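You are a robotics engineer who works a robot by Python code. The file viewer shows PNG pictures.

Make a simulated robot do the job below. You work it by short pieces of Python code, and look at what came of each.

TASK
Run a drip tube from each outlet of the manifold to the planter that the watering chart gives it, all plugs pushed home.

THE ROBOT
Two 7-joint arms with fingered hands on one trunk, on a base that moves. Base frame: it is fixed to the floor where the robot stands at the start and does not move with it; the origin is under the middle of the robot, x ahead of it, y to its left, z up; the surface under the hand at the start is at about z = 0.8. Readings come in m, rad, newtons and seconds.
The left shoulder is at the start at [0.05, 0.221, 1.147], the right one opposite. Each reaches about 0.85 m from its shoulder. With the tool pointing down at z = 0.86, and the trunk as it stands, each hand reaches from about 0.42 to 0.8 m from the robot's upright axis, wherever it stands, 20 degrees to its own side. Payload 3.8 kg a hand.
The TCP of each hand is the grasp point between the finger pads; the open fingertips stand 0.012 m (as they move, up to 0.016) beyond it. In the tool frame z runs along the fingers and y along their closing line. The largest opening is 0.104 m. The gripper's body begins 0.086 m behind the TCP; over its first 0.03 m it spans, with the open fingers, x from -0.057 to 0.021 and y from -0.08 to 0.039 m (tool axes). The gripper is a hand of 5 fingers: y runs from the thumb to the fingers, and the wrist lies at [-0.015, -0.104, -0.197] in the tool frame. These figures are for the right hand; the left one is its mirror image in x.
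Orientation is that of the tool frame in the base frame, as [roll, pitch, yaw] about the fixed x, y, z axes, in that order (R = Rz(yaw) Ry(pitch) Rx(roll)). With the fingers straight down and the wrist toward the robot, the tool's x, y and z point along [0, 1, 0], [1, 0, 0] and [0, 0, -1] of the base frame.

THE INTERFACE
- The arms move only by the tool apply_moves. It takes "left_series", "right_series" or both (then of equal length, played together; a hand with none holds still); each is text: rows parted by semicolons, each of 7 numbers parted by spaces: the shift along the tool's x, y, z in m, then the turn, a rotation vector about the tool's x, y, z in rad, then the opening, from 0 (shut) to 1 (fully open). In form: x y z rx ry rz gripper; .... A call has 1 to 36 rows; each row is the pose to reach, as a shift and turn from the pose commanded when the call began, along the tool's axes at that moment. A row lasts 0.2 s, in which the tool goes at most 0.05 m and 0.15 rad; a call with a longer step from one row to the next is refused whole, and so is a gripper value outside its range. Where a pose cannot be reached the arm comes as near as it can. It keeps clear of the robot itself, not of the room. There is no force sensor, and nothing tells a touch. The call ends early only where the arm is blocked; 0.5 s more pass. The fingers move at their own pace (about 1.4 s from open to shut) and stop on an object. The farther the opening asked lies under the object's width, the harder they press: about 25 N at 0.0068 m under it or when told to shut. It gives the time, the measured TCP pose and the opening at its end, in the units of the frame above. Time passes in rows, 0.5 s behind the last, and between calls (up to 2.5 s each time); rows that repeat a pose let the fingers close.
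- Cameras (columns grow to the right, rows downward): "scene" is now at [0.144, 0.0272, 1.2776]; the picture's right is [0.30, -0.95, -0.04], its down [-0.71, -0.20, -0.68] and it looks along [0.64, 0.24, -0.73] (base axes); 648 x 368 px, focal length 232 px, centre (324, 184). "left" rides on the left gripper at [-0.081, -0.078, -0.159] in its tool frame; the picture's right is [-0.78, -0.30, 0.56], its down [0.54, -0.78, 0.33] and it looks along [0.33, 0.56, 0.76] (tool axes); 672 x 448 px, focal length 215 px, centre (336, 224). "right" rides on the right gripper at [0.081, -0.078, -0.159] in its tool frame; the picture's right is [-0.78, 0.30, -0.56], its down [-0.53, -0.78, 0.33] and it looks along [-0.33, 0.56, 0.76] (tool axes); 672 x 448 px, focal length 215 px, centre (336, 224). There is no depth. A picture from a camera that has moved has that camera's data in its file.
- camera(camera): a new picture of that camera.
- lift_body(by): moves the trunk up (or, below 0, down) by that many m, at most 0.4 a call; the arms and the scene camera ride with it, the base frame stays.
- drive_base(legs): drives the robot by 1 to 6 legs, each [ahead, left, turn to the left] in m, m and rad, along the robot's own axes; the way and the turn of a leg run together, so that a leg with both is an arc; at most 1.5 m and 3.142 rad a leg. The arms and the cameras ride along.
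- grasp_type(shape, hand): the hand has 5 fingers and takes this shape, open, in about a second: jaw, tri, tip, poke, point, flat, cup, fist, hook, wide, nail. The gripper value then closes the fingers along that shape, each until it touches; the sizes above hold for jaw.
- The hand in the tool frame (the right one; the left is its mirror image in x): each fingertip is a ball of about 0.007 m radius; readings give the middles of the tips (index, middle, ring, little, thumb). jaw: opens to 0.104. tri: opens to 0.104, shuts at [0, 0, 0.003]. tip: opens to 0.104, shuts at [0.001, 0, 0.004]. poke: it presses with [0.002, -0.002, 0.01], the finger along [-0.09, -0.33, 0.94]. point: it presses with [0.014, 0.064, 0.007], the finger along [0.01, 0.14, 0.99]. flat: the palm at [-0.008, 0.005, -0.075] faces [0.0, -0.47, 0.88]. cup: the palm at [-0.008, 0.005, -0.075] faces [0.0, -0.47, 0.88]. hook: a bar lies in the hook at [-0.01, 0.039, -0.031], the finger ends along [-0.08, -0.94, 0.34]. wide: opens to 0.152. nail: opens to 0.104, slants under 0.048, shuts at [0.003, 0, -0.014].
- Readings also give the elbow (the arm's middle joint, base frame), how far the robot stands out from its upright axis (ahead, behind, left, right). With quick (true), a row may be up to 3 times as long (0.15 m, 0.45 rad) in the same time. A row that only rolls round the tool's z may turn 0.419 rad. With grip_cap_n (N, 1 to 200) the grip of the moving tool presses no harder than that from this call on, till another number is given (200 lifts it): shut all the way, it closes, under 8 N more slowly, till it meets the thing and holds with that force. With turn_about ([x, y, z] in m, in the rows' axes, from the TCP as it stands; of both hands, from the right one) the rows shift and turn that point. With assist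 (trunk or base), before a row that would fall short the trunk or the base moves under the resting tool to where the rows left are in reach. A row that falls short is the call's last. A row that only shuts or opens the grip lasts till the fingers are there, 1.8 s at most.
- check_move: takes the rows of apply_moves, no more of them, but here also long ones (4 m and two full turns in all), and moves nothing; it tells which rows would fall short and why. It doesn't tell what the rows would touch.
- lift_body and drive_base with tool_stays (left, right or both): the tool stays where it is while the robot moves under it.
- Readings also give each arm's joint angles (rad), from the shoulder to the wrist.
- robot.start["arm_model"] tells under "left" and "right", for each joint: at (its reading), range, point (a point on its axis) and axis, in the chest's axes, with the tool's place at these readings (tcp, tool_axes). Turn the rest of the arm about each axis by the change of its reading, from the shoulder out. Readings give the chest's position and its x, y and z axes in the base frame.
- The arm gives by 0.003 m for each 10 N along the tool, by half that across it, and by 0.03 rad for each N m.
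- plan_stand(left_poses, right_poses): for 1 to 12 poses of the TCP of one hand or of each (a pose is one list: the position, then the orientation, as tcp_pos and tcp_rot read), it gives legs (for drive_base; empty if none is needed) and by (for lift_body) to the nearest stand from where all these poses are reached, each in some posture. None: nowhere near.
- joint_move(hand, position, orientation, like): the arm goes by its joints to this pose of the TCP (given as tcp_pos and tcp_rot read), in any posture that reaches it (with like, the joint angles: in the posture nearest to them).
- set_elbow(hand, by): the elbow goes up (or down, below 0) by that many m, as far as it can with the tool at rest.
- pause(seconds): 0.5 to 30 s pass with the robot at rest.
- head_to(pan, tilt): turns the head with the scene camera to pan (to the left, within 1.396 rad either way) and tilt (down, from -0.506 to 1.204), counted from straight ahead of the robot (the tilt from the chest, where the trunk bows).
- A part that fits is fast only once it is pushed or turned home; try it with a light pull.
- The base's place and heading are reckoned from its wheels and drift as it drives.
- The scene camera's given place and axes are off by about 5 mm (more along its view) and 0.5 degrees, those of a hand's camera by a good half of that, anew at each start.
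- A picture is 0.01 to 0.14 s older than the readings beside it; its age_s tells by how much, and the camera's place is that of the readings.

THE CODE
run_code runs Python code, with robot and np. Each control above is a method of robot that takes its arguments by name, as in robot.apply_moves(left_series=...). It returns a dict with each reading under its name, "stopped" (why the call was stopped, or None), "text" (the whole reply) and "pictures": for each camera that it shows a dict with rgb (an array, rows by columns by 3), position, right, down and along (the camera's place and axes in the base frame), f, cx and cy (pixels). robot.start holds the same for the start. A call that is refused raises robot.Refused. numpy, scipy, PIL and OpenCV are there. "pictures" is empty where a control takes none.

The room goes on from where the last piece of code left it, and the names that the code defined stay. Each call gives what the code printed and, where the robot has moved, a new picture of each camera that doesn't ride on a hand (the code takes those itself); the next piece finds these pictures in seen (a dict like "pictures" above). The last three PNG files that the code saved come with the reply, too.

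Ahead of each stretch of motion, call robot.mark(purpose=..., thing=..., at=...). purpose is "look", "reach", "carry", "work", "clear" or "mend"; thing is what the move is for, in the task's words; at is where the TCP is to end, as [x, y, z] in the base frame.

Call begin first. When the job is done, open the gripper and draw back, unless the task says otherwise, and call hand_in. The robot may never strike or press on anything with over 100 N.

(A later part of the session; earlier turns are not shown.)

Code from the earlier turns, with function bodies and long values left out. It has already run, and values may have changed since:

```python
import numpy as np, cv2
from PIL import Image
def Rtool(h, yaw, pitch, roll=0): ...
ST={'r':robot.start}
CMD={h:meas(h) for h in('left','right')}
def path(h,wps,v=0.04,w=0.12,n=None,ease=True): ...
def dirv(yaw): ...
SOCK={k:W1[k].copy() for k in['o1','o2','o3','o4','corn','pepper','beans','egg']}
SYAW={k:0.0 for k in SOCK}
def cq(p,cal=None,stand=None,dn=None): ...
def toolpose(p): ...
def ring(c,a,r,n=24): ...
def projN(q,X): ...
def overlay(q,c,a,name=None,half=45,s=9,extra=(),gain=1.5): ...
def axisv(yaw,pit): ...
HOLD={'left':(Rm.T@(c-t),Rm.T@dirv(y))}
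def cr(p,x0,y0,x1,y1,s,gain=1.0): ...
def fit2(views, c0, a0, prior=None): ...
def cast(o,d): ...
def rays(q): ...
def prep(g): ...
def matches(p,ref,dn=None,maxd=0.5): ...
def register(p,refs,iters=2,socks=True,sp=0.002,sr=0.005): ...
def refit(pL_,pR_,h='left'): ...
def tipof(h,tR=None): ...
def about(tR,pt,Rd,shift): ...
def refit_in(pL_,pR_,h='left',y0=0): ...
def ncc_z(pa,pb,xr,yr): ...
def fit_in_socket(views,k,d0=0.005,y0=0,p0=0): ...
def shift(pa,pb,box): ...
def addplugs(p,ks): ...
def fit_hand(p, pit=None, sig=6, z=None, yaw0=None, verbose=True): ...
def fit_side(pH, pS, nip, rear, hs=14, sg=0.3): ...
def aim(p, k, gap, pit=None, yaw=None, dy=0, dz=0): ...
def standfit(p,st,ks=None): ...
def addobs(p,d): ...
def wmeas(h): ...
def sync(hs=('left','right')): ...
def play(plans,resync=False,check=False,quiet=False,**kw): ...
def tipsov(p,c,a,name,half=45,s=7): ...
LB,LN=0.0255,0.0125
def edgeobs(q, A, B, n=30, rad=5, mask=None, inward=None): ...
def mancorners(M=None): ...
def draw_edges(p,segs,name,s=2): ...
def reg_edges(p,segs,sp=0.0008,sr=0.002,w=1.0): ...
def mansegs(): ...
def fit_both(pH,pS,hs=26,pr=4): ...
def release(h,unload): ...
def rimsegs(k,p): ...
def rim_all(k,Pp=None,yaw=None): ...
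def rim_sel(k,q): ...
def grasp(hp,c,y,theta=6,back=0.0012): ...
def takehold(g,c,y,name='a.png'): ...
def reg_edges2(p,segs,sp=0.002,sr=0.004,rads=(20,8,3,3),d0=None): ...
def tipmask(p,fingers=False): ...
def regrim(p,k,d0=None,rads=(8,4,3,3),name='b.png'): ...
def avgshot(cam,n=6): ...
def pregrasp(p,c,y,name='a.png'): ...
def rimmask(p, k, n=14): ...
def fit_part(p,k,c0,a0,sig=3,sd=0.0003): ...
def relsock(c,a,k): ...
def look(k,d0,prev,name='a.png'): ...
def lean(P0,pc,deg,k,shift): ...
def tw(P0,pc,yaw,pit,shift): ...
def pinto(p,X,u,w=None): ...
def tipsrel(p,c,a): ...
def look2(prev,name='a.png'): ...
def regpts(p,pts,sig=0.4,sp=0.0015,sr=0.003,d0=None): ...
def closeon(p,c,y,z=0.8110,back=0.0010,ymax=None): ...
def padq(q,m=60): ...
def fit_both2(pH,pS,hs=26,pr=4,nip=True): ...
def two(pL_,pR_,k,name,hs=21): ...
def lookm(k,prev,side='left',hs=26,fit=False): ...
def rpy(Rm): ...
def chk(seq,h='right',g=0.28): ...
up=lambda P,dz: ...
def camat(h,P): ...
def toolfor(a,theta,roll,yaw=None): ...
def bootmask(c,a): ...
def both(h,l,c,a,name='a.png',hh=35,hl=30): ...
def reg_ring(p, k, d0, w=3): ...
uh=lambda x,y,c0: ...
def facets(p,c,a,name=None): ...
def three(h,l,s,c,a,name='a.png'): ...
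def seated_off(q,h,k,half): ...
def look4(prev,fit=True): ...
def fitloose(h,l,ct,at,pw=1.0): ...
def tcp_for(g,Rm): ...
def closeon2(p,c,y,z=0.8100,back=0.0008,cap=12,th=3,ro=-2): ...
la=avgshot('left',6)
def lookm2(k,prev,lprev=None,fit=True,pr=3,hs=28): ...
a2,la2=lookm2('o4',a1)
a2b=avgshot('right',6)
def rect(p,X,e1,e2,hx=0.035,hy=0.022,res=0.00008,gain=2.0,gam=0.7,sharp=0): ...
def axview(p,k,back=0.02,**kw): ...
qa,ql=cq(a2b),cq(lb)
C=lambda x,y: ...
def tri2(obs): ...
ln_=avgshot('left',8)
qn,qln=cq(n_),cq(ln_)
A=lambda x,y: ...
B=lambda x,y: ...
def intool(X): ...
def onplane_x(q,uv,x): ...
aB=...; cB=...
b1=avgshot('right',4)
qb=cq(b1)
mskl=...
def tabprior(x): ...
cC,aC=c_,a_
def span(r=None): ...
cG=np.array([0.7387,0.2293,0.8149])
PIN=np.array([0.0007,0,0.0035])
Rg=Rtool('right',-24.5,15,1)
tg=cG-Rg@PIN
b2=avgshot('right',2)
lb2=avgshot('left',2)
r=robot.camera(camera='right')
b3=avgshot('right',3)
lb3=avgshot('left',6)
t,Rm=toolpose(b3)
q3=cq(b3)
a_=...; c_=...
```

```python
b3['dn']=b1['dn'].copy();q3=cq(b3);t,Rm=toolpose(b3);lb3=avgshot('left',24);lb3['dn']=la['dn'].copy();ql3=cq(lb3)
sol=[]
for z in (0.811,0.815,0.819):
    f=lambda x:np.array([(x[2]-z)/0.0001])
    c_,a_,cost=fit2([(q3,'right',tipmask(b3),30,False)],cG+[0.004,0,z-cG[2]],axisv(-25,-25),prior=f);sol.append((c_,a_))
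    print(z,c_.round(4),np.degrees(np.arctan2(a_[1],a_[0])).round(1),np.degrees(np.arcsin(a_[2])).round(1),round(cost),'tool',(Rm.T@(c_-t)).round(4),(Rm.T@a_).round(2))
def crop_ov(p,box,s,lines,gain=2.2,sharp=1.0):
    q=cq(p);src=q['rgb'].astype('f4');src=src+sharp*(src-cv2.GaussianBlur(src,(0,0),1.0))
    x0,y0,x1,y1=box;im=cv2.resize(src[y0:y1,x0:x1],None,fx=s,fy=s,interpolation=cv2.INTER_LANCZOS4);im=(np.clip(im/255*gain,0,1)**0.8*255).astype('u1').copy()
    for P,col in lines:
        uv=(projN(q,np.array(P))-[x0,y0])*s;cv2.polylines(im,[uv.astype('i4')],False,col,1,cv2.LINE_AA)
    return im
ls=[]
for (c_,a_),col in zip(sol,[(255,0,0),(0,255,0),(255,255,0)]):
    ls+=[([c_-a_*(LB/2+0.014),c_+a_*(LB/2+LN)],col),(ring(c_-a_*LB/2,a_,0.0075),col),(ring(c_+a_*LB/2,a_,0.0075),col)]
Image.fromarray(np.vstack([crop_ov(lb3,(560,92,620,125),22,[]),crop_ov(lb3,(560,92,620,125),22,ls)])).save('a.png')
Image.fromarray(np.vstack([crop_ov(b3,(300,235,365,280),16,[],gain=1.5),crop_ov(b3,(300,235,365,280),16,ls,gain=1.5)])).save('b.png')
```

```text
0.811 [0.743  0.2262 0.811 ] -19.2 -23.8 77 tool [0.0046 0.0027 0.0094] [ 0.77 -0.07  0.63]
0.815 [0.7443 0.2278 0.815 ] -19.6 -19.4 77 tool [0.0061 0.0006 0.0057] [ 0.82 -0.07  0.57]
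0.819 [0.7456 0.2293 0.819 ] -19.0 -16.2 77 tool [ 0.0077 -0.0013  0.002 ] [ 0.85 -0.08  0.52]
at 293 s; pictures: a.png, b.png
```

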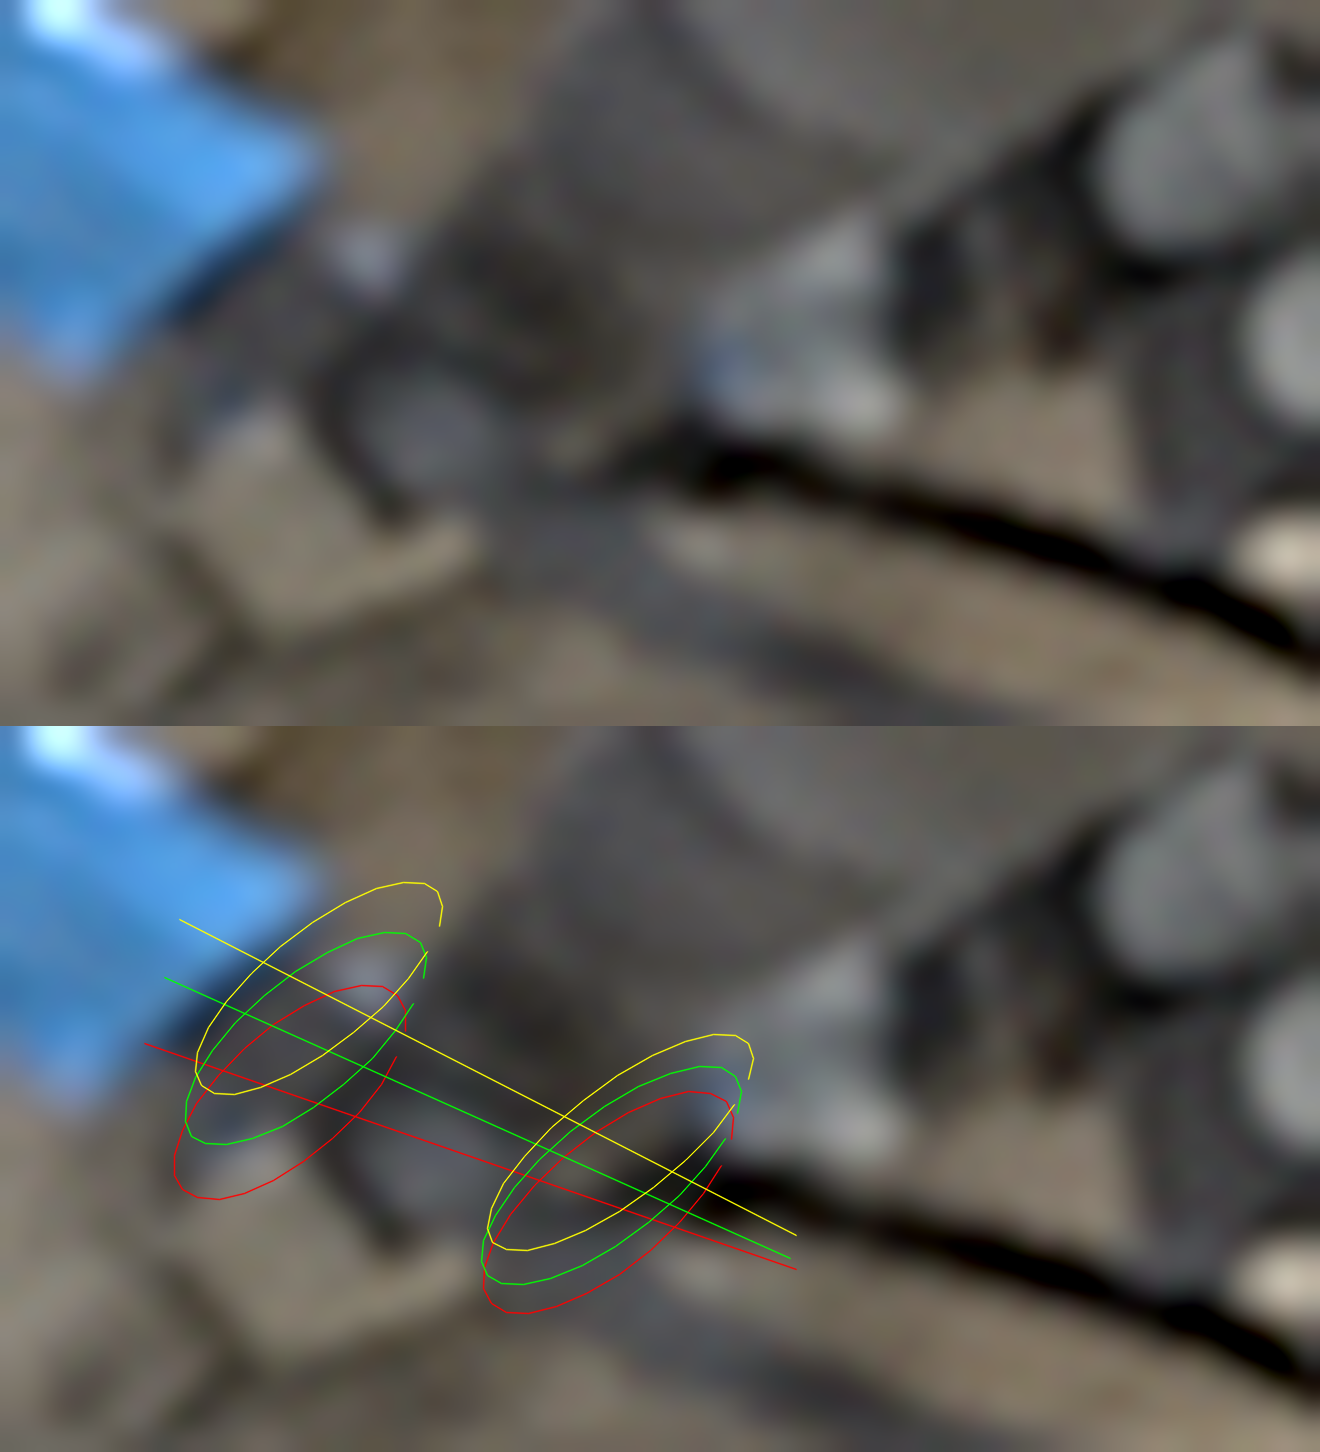

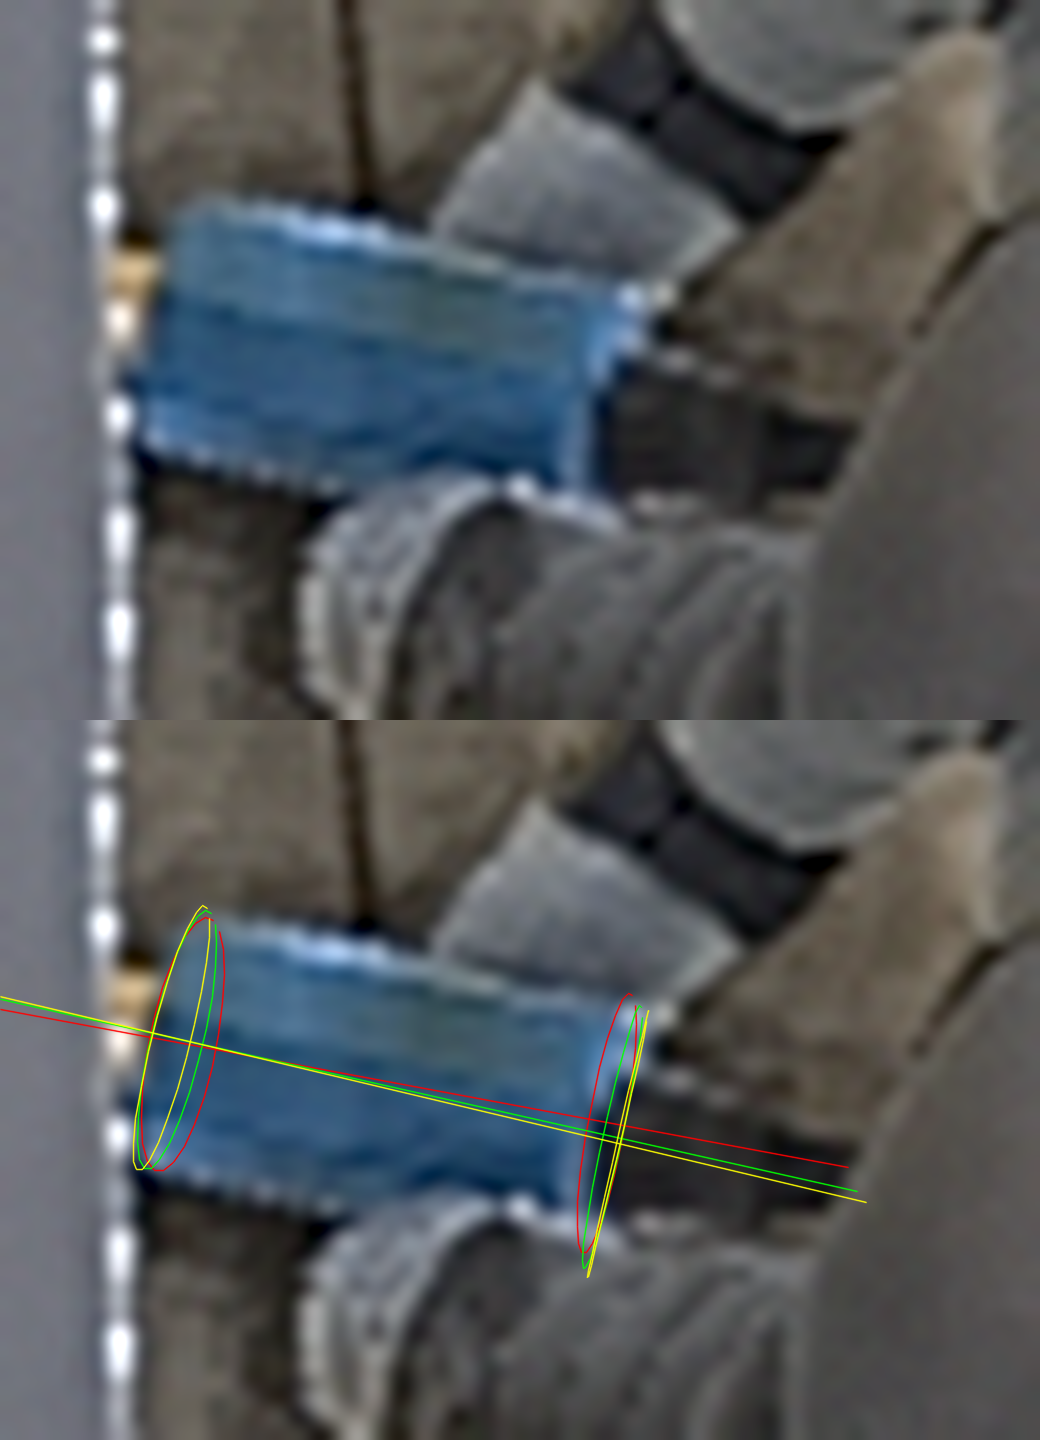

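```python
t,Rm=CMD['right'];t2=t+np.array([0,0,-0.0052])-dirv(-22)*0.002
play({'right':[((t+t2)/2,Rm,0.0),(t2,Rm,0.0)]},check=True)
b4=avgshot('right',1);b4=avgshot('right',1);b4['dn']=b1['dn'].copy();print('span',span())
if span()>0.022:
    Rg=Rtool('right',-2,20,3);pin=np.array([0.7365,0.2268,0.8552]);tg=pin-Rg@PIN
    robot.mark(purpose='carry',thing='drip tube plug to outlet 4',at=tg.tolist())
    play({'right':path('right',[(t2+[-0.001,0,0.014],Rm),(tg,Rg)],v=0.014,w=0.11)},check=True)
    b5=avgshot('right',1);b5=avgshot('right',2);lb5=avgshot('left',3);lb5['dn']=la['dn'].copy();print('span',span())
    b5['dn']=b1['dn'].copy()
    Image.fromarray(np.hstack([cr(x,295,228,360,288,8,1.8) for x in (b3,b4,b5)])).save('c.png')
    Image.fromarray(axview(lb5,'o4',sharp=1.2,res=0.00006)).save('a.png')
else: Image.fromarray(np.hstack([cr(x,295,228,360,288,8,1.8) for x in (b3,b4)])).save('c.png')
```

```text
right 2 rows; err mm [-0.5 -2.2  1.2] deg [ 0.02 -0.02  0.29]
right t 294.3 stopped None pos [0.7379 0.2336 0.8141] gap 0.0051 elbow [0.4569, 0.1965, 1.1271] q [1.695, 0.18, -2.105, 0.874, -1.709, 1.628, -0.332]
   tips [[0.0016, 0.0111, 0.0044], [-0.0081, -0.0019, -0.0575], [-0.0253, -0.005, -0.0633], [-0.0373, -0.006, -0.0686], [0.0003, -0.0128, 0.0038]] chest [0.1243, 0.4423, 1.1515] base [0.1126, 0.4406, 0.006]
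span 0.0239
right 7 rows; err mm [ 0.6 -0.4  0.7] deg [ 0.01  0.32 -0.25]
right t 296.3 stopped None pos [0.7383 0.2315 0.8589] gap 0.0058 elbow [0.4417, 0.1231, 1.1789] q [1.894, 0.429, -2.15, 1.379, -1.892, 1.466, -0.389]
   tips [[0.001, 0.0106, 0.0038], [-0.0081, -0.0024, -0.054], [-0.0251, -0.0052, -0.0625], [-0.0361, -0.0069, -0.0667], [0.0003, -0.011, 0.0032]] chest [0.1247, 0.4423, 1.1515] base [0.1126, 0.4406, 0.006]
span 0.0216
left perp [-0.    -0.587  0.809]
at 297 s; pictures: scene, c.png, a.png
```

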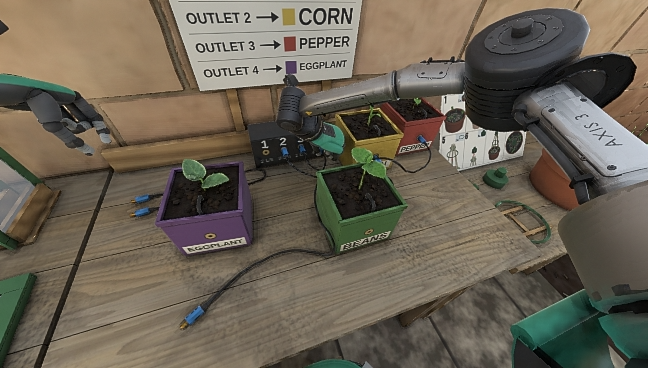

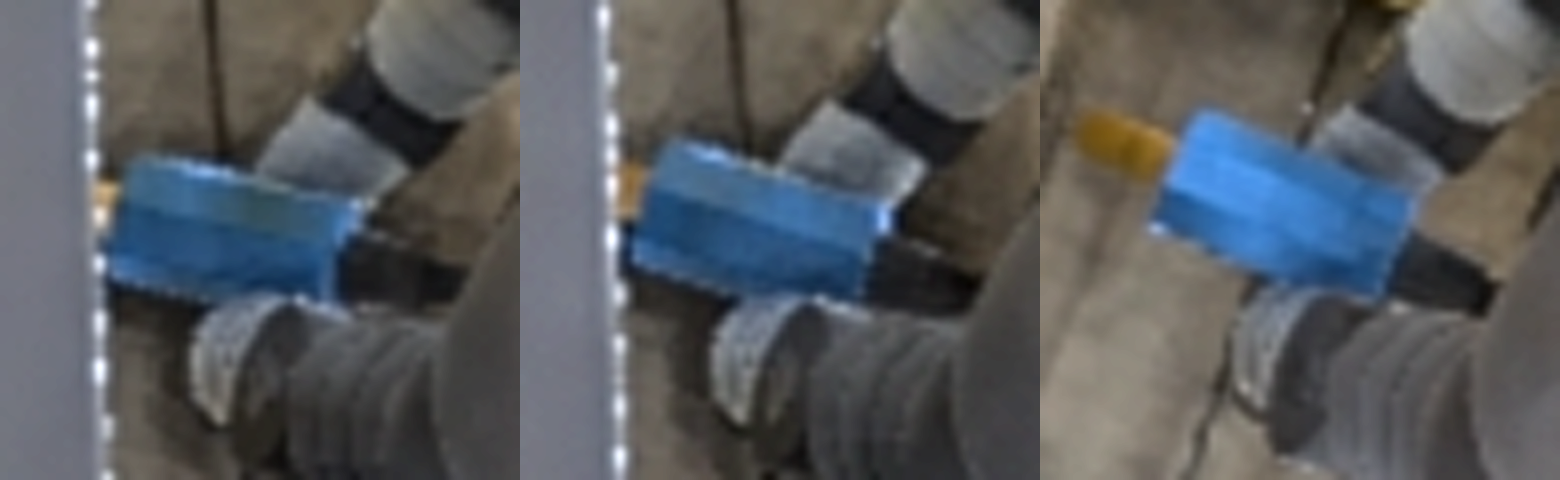

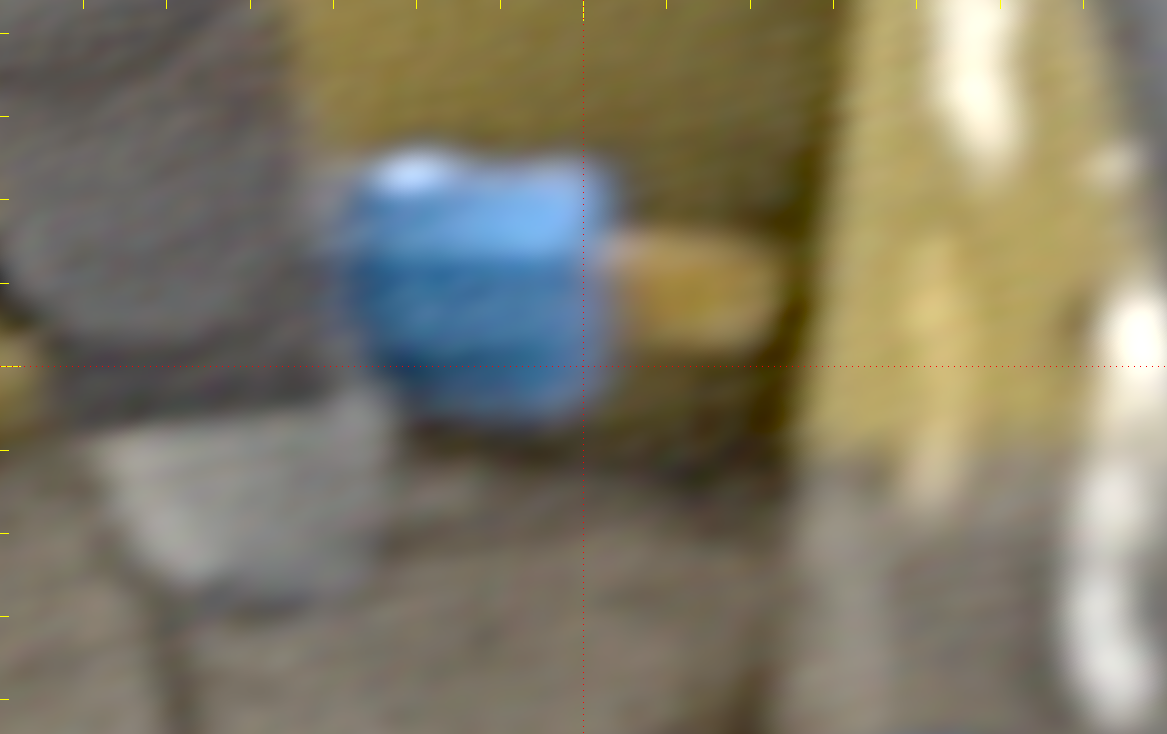

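```python
b6=avgshot('right',3);lb6=avgshot('left',5);lb6['dn']=la['dn'].copy()
reg_edges2(b6,mansegs(),rads=(8,4,3),d0=a2['dn'].copy(),sp=0.0012,sr=0.0015)
t,Rm=toolpose(b6);c0=np.array([0.7455,0.2268,0.861]);a0=axisv(0,0);HOLD['right']=(Rm.T@(c0-t),Rm.T@a0)
fit_both2(b6,lb6,hs=28,pr=8)
two(b6,lb6,'o4','a.png',hs=30);Image.fromarray(np.hstack([cr(x,295,228,360,288,10,1.7) for x in (b5,b6)])).save('c.png')
ims=[cv2.resize(overlay(padq(cq(b6)),SOCK[k]-dirv(0)*LB/2,dirv(0),half=40,s=5,gain=1.6),(800,400)) for k in ('o2','o3')]
Image.fromarray(np.vstack([np.hstack(ims),cv2.resize(np.hstack([axview(lb6,'o4',sharp=1.2),axview(b6,'o4',gain=1.5)]),(1600,503))])).save('b.png');print(t,CMD['right'][0])
```

```text
8 edges 140 med 0.18 dn [-0.4  0.1  2.   0.9 -0.2 -0.2]
4 edges 140 med 0.18 dn [-0.4  0.2  2.   1.  -0.1 -0. ]
3 edges 140 med 0.19 dn [-0.4  0.2  2.   1.  -0.1 -0. ]
hold [ 0.0096  0.0027 -0.0003] [0.96  0.041 0.278] cost 85.4
tip rel socket mm: along -8.6 left -5.4 up 7.9 yaw -4.8 pitch 3.5
left perp [-0.    -0.587  0.809]
right perp [-0.    -0.934  0.358]
[0.73557705 0.22672881 0.85811301] [0.7346407  0.22670523 0.85824533]
at 299 s; pictures: a.png, c.png, b.png
```

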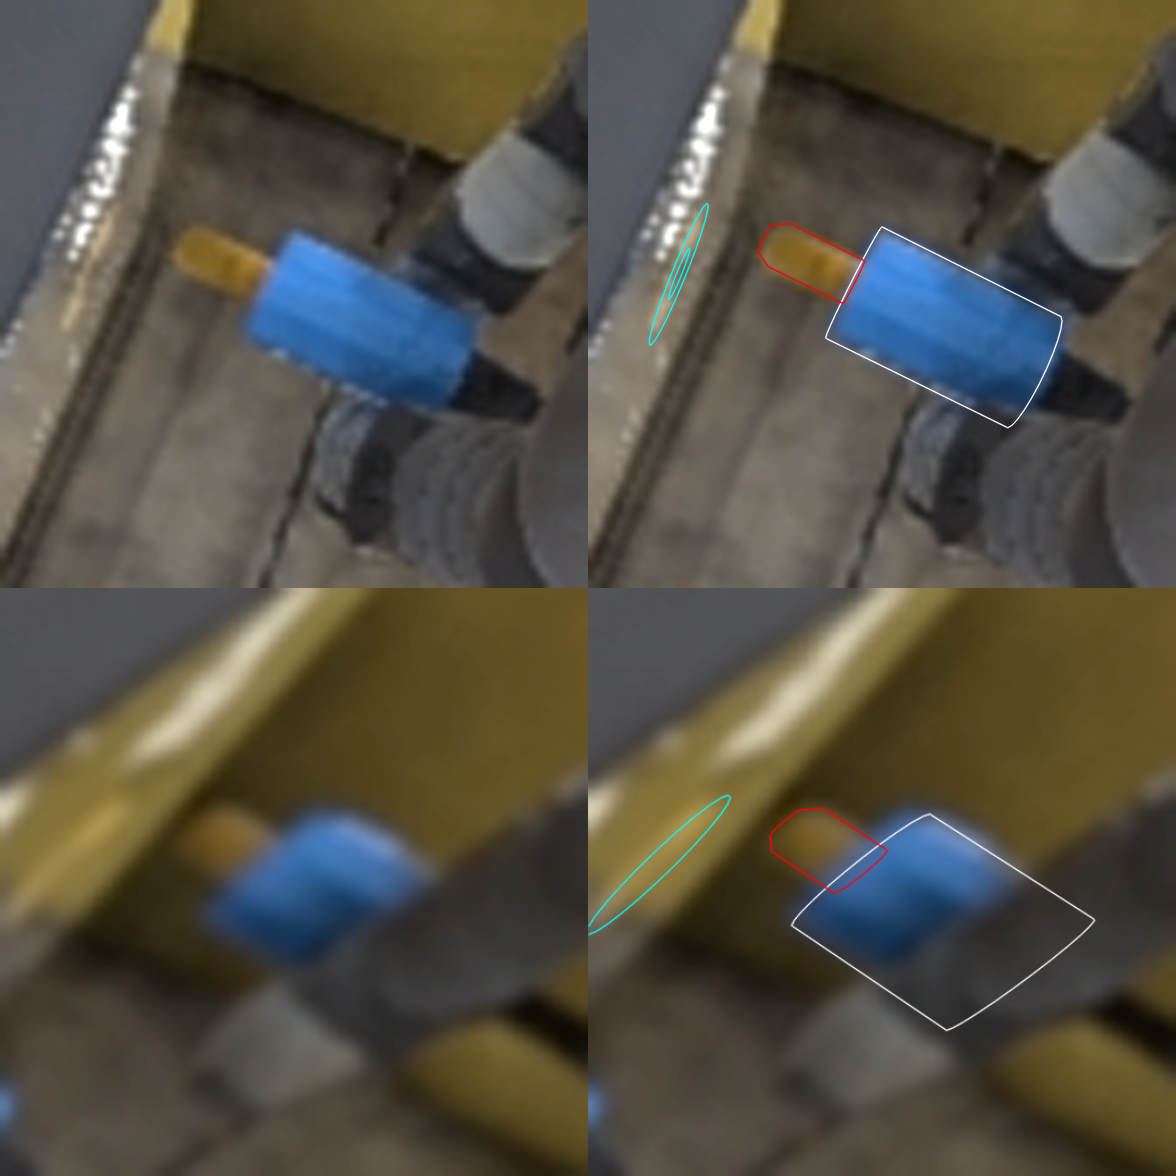

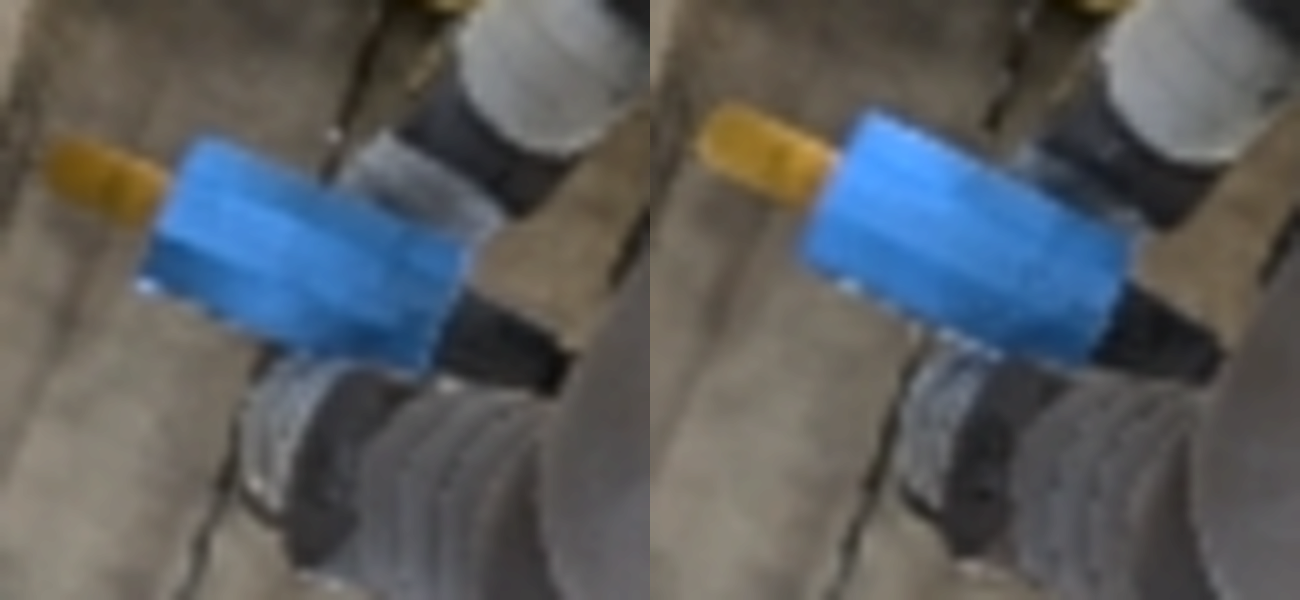

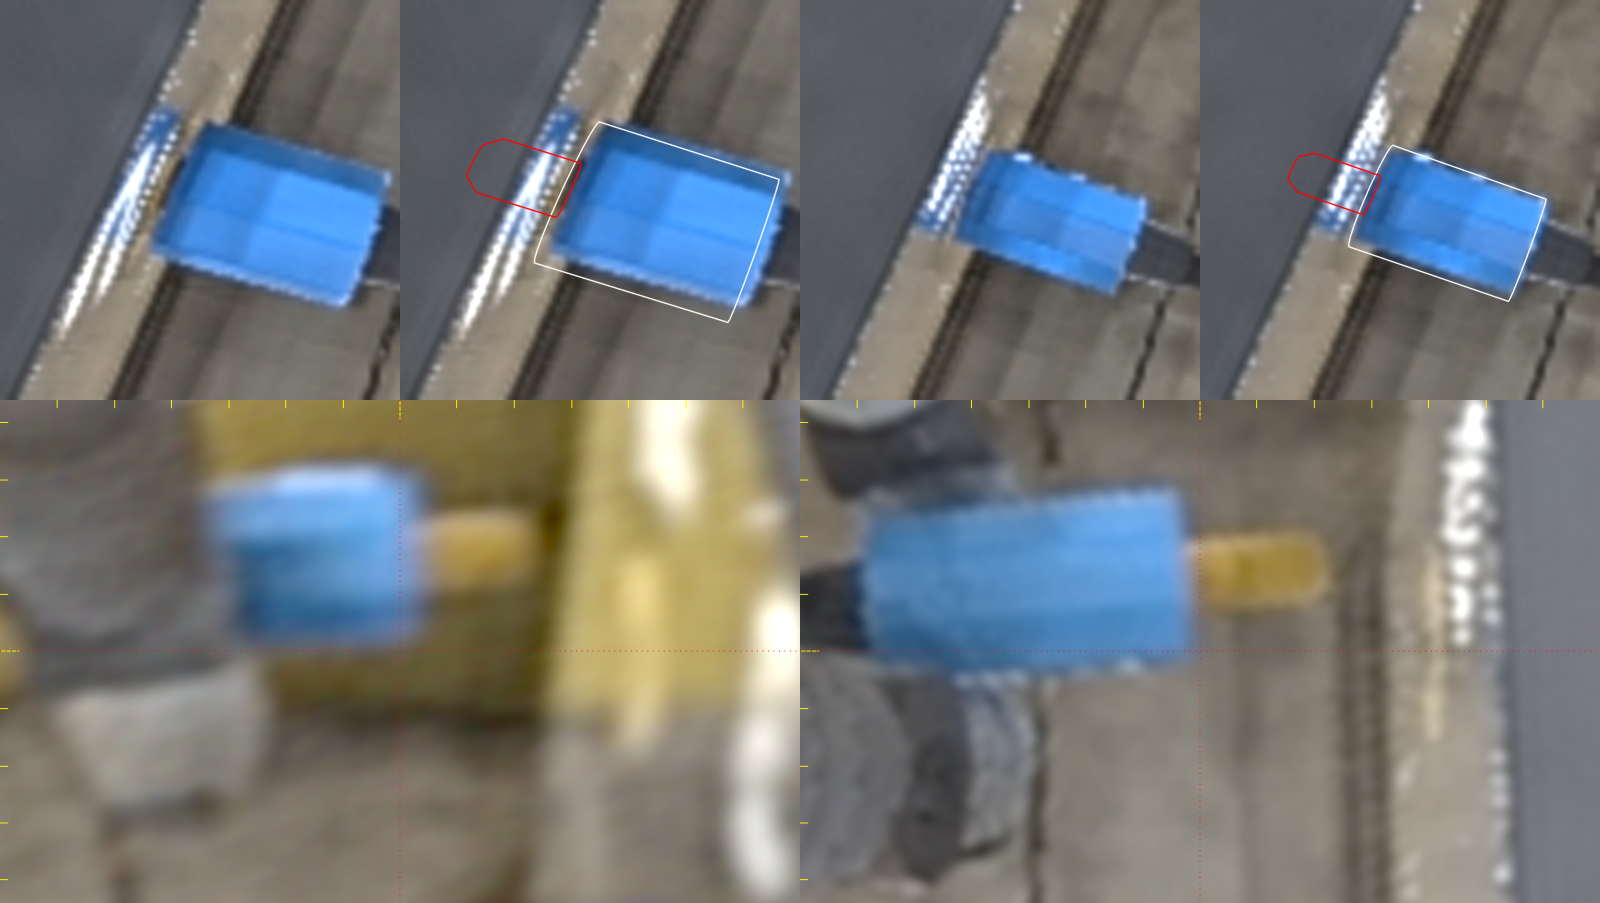

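```python
def quickfit(prev,hs=28,pr=8,reg=True):
    p=avgshot('right',1);p=avgshot('right',2);l=avgshot('left',4);l['dn']=la['dn'].copy();p['dn']=prev['dn'].copy()
    if reg:reg_edges2(p,mansegs(),rads=(4,3),d0=prev['dn'].copy(),sp=0.0012,sr=0.0015)
    fit_both2(p,l,hs=hs,pr=pr);return p,l
def tiprel(p,k):
    t,Rm=toolpose(p);a=Rm@HOLD['right'][1];d=t+Rm@HOLD['right'][0]+a*(LB/2+LN)-SOCK[k];n=dirv(SYAW[k])
    return np.array([d@n*1000,d@np.cross([0,0,1],n)*1000,d[2]*1000,np.degrees(np.arctan2(a[1],a[0]))-SYAW[k],np.degrees(np.arcsin(a[2]))])
b7,lb7=quickfit(b6,reg=False);print(tiprel(b7,'o4').round(1))
two(b7,lb7,'o4','a.png',hs=30);Image.fromarray(np.hstack([cr(x,295,218,370,288,9,1.7) for x in (b6,b7)])).save('c.png')
```

```text
hold [ 0.0095  0.0028 -0.0002] [0.964 0.031 0.264] cost 85.3
[-8.6 -5.2  8.1 -4.3  4.4]
tip rel socket mm: along -8.6 left -5.2 up 8.1 yaw -4.3 pitch 4.4
at 299 s; pictures: a.png, c.png
```

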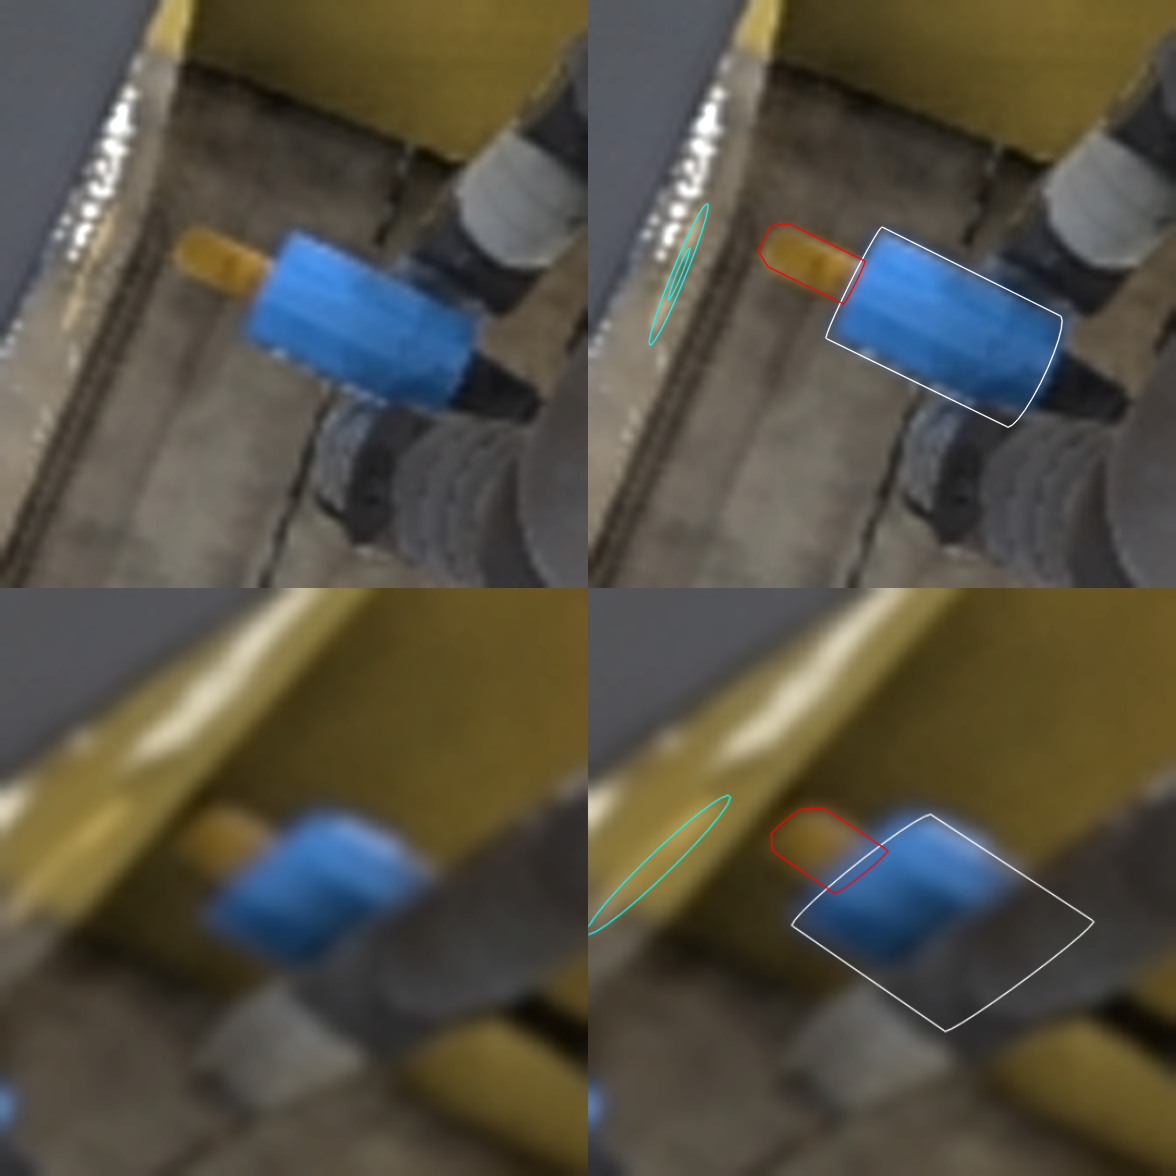

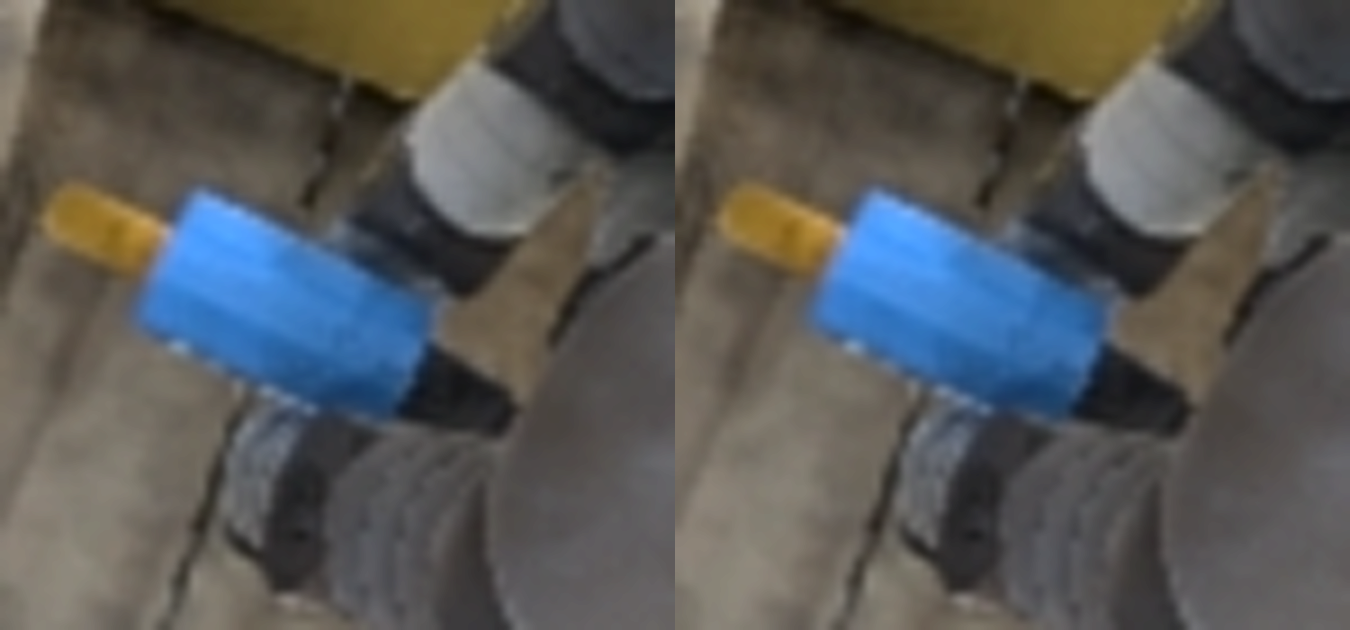

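```python
CMD['right']=toolpose(b7)
T=aim(b7,'o4',0.0022,3,-1,dy=-0.0005,dz=-0.0004);print(T[0]-CMD['right'][0])
play({'right':[(CMD['right'][0]+(T[0]-CMD['right'][0])*[0.5,0.8,0.8],T[1],0.0),(T[0],T[1],0.0)]})
b8,lb8=quickfit(b7);print(tiprel(b8,'o4').round(1),span())
two(b8,lb8,'o4','a.png',hs=30);Image.fromarray(np.hstack([cr(x,295,218,370,288,9,1.7) for x in (b7,b8)])).save('c.png')
Image.fromarray(np.hstack([axview(lb8,'o4',back=0.01,sharp=1.2),axview(b8,'o4',back=0.01,gain=1.5)])).save('b.png')
```

```text
[ 0.00608381  0.0027923  -0.00765641]
right 2 rows; err mm [-1.5 -2.5 -1. ] deg [ 0.08 -0.05  0.02]
right t 299.6 stopped None pos [0.7432 0.2322 0.8495] gap 0.0036 elbow [0.4418, 0.1266, 1.1752] q [1.876, 0.419, -2.154, 1.349, -1.901, 1.431, -0.454]
   tips [[0.0006, 0.0091, 0.004], [-0.0081, -0.0024, -0.054], [-0.0247, -0.0057, -0.0614], [-0.0357, -0.0072, -0.0661], [0.0003, -0.0094, 0.0025]] chest [0.1245, 0.4422, 1.1515] base [0.1126, 0.4406, 0.006]
4 edges 136 med 0.17 dn [-0.4  0.1  0.5  2.4 -0.3 -0.5]
3 edges 134 med 0.18 dn [-0.3  0.2  0.4  2.4 -0.3 -0.4]
hold [ 0.0103  0.0028 -0.001 ] [0.969 0.058 0.241] cost 163.4
[-2.5 -1.8  1.2 -2.6  4.6] 0.018500000000000003
tip rel socket mm: along -2.5 left -1.8 up 1.2 yaw -2.6 pitch 4.6
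left perp [-0.    -0.587  0.809]
right perp [-0.    -0.919  0.393]
at 300 s; pictures: scene, a.png, c.png, b.png
```

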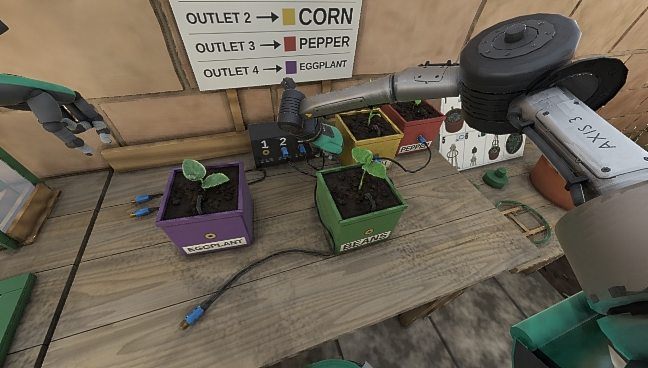

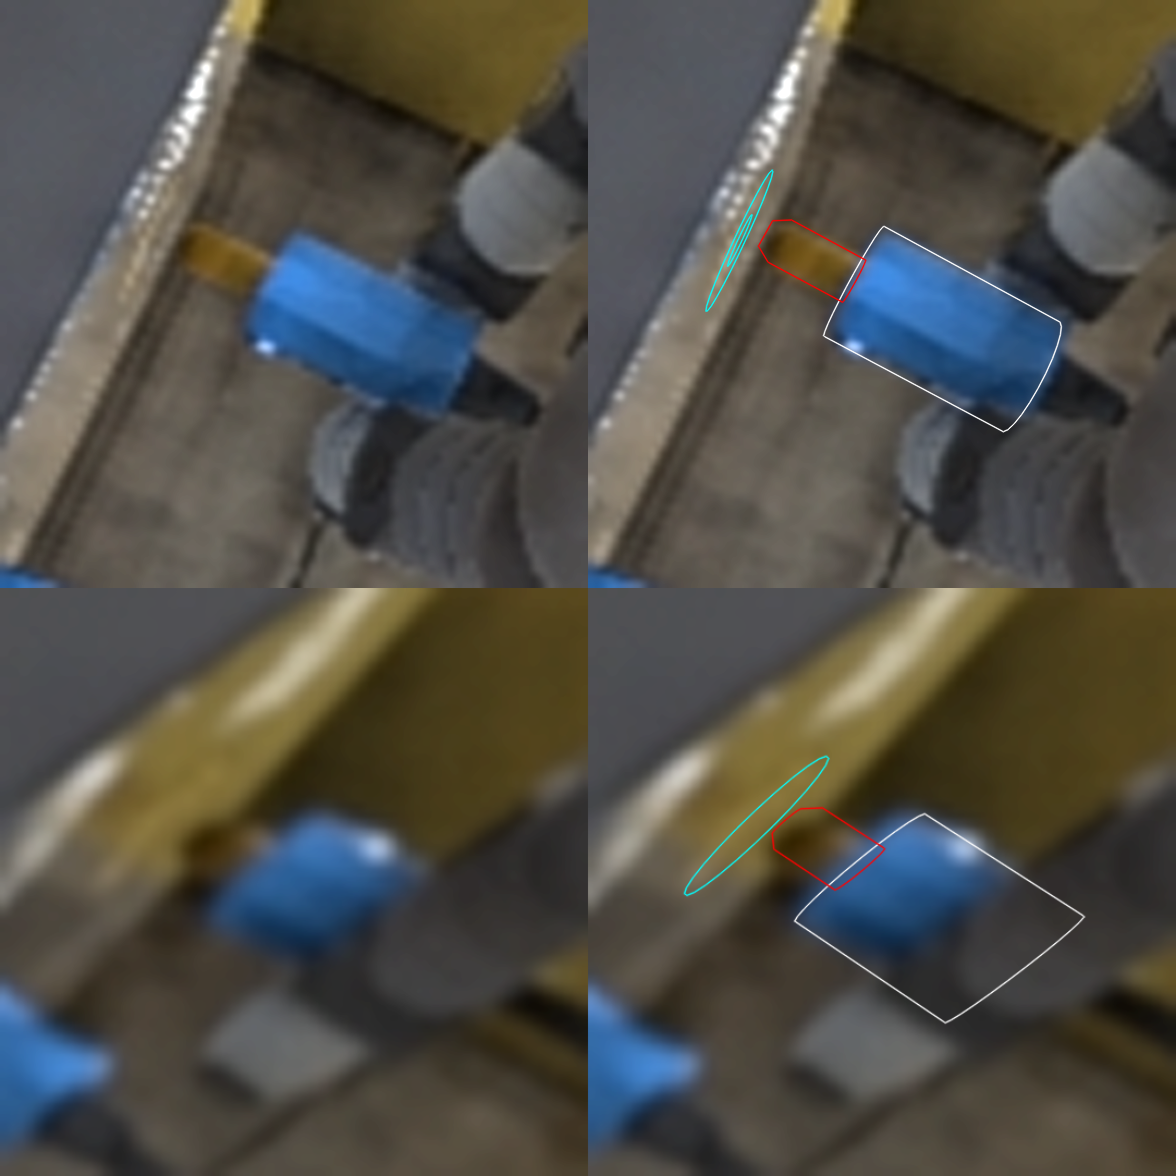

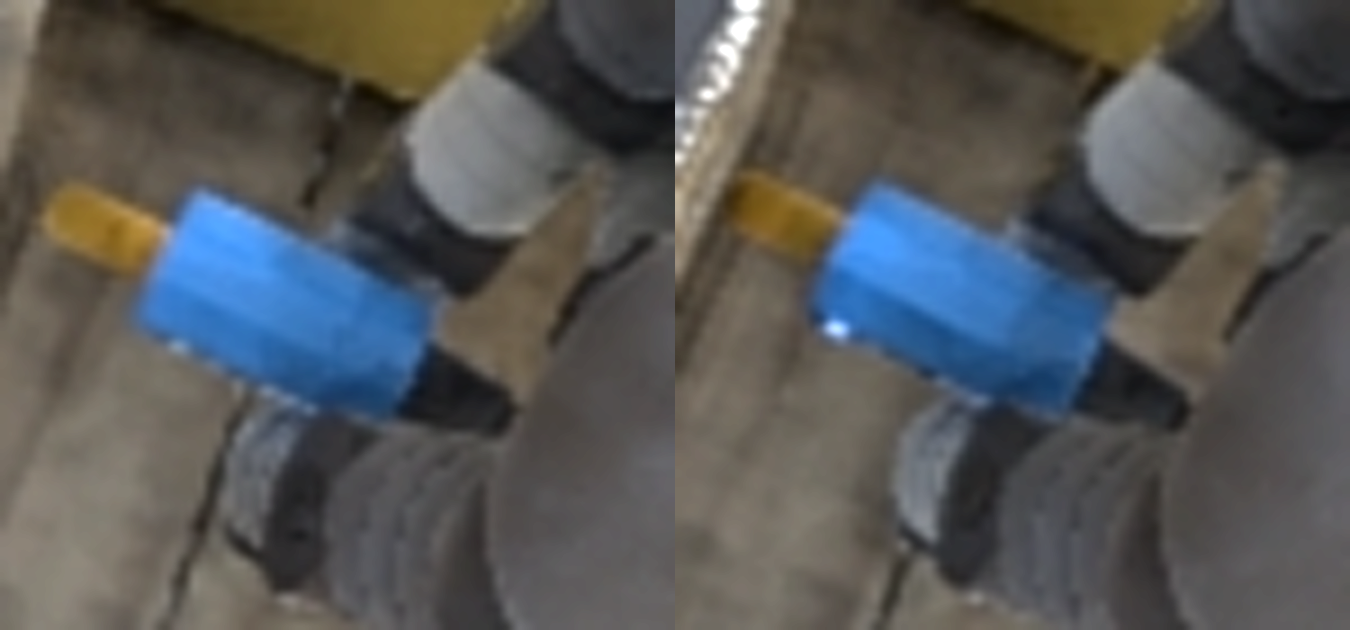

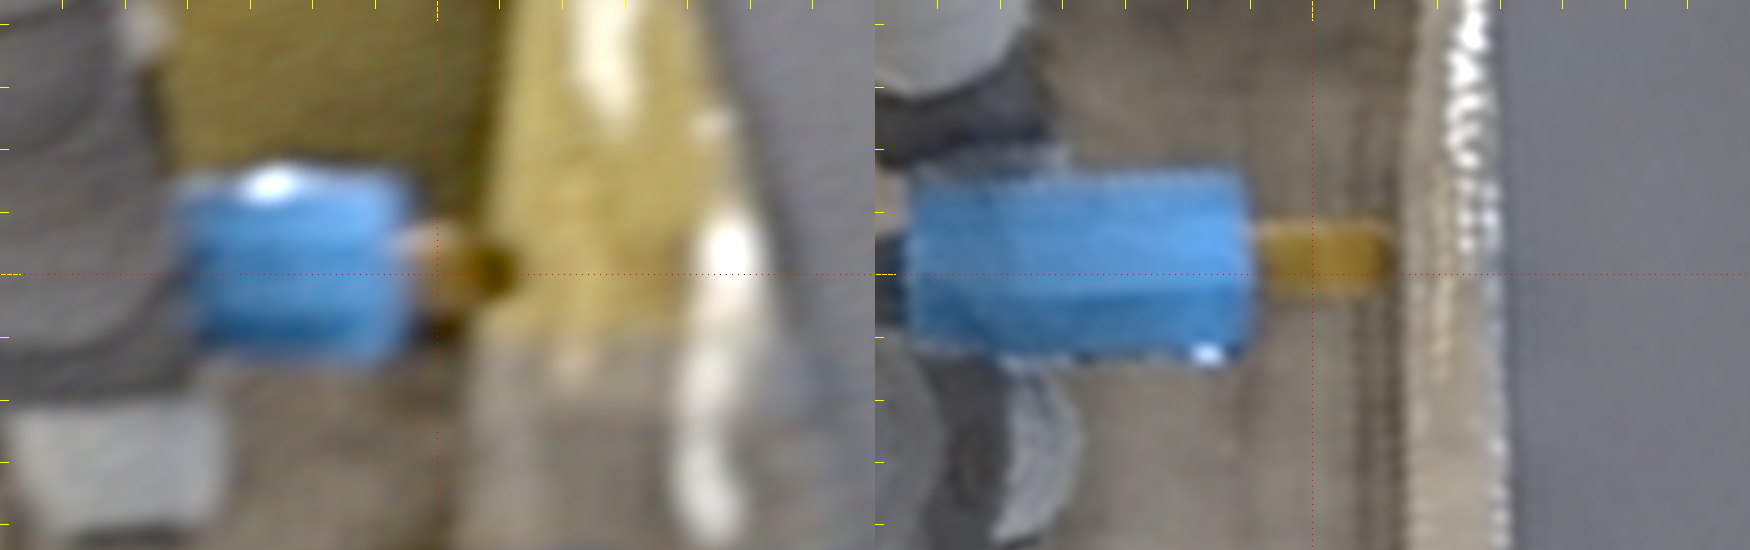

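```python
b9,lb9=quickfit(b8,reg=False);e=tiprel(b9,'o4');print(e.round(1))
if abs(e[1]+1.8)<1.5 and abs(e[2]-1.2)<2:
    t,Rm=CMD['right'];d=np.array([0,-(e[1]+0.5),-(e[2]-0.3)])/1000
    robot.mark(purpose='work',thing='drip tube plug into outlet 4',at=(t+[0.016,0,0]).tolist())
    play({'right':[(t+d+[0.001,0,0],Rm,0.0),(t+d+[0.0035,0,0],Rm,0.0),(t+d+[0.007,0,-0.0002],Rm,0.0),(t+d+[0.0105,0,-0.0004],Rm,0.0)]})
    b10,lb10=quickfit(b9);print(tiprel(b10,'o4').round(1),span())
    Image.fromarray(np.hstack([cr(x,295,218,370,288,9,1.7) for x in (b9,b10)])).save('c.png')
    Image.fromarray(np.hstack([axview(lb10,'o4',back=0.01,sharp=1.2),axview(b10,'o4',back=0.01,gain=1.5)])).save('b.png')
else: two(b9,lb9,'o4','a.png',hs=30)
```

```text
hold [ 0.0114  0.0051 -0.0082] [0.964 0.143 0.224] cost 134.2
[-3.9 -6.6  8.6 -7.6  5.2]
tip rel socket mm: along -3.9 left -6.6 up 8.6 yaw -7.6 pitch 5.2
at 302 s; pictures: a.png
```

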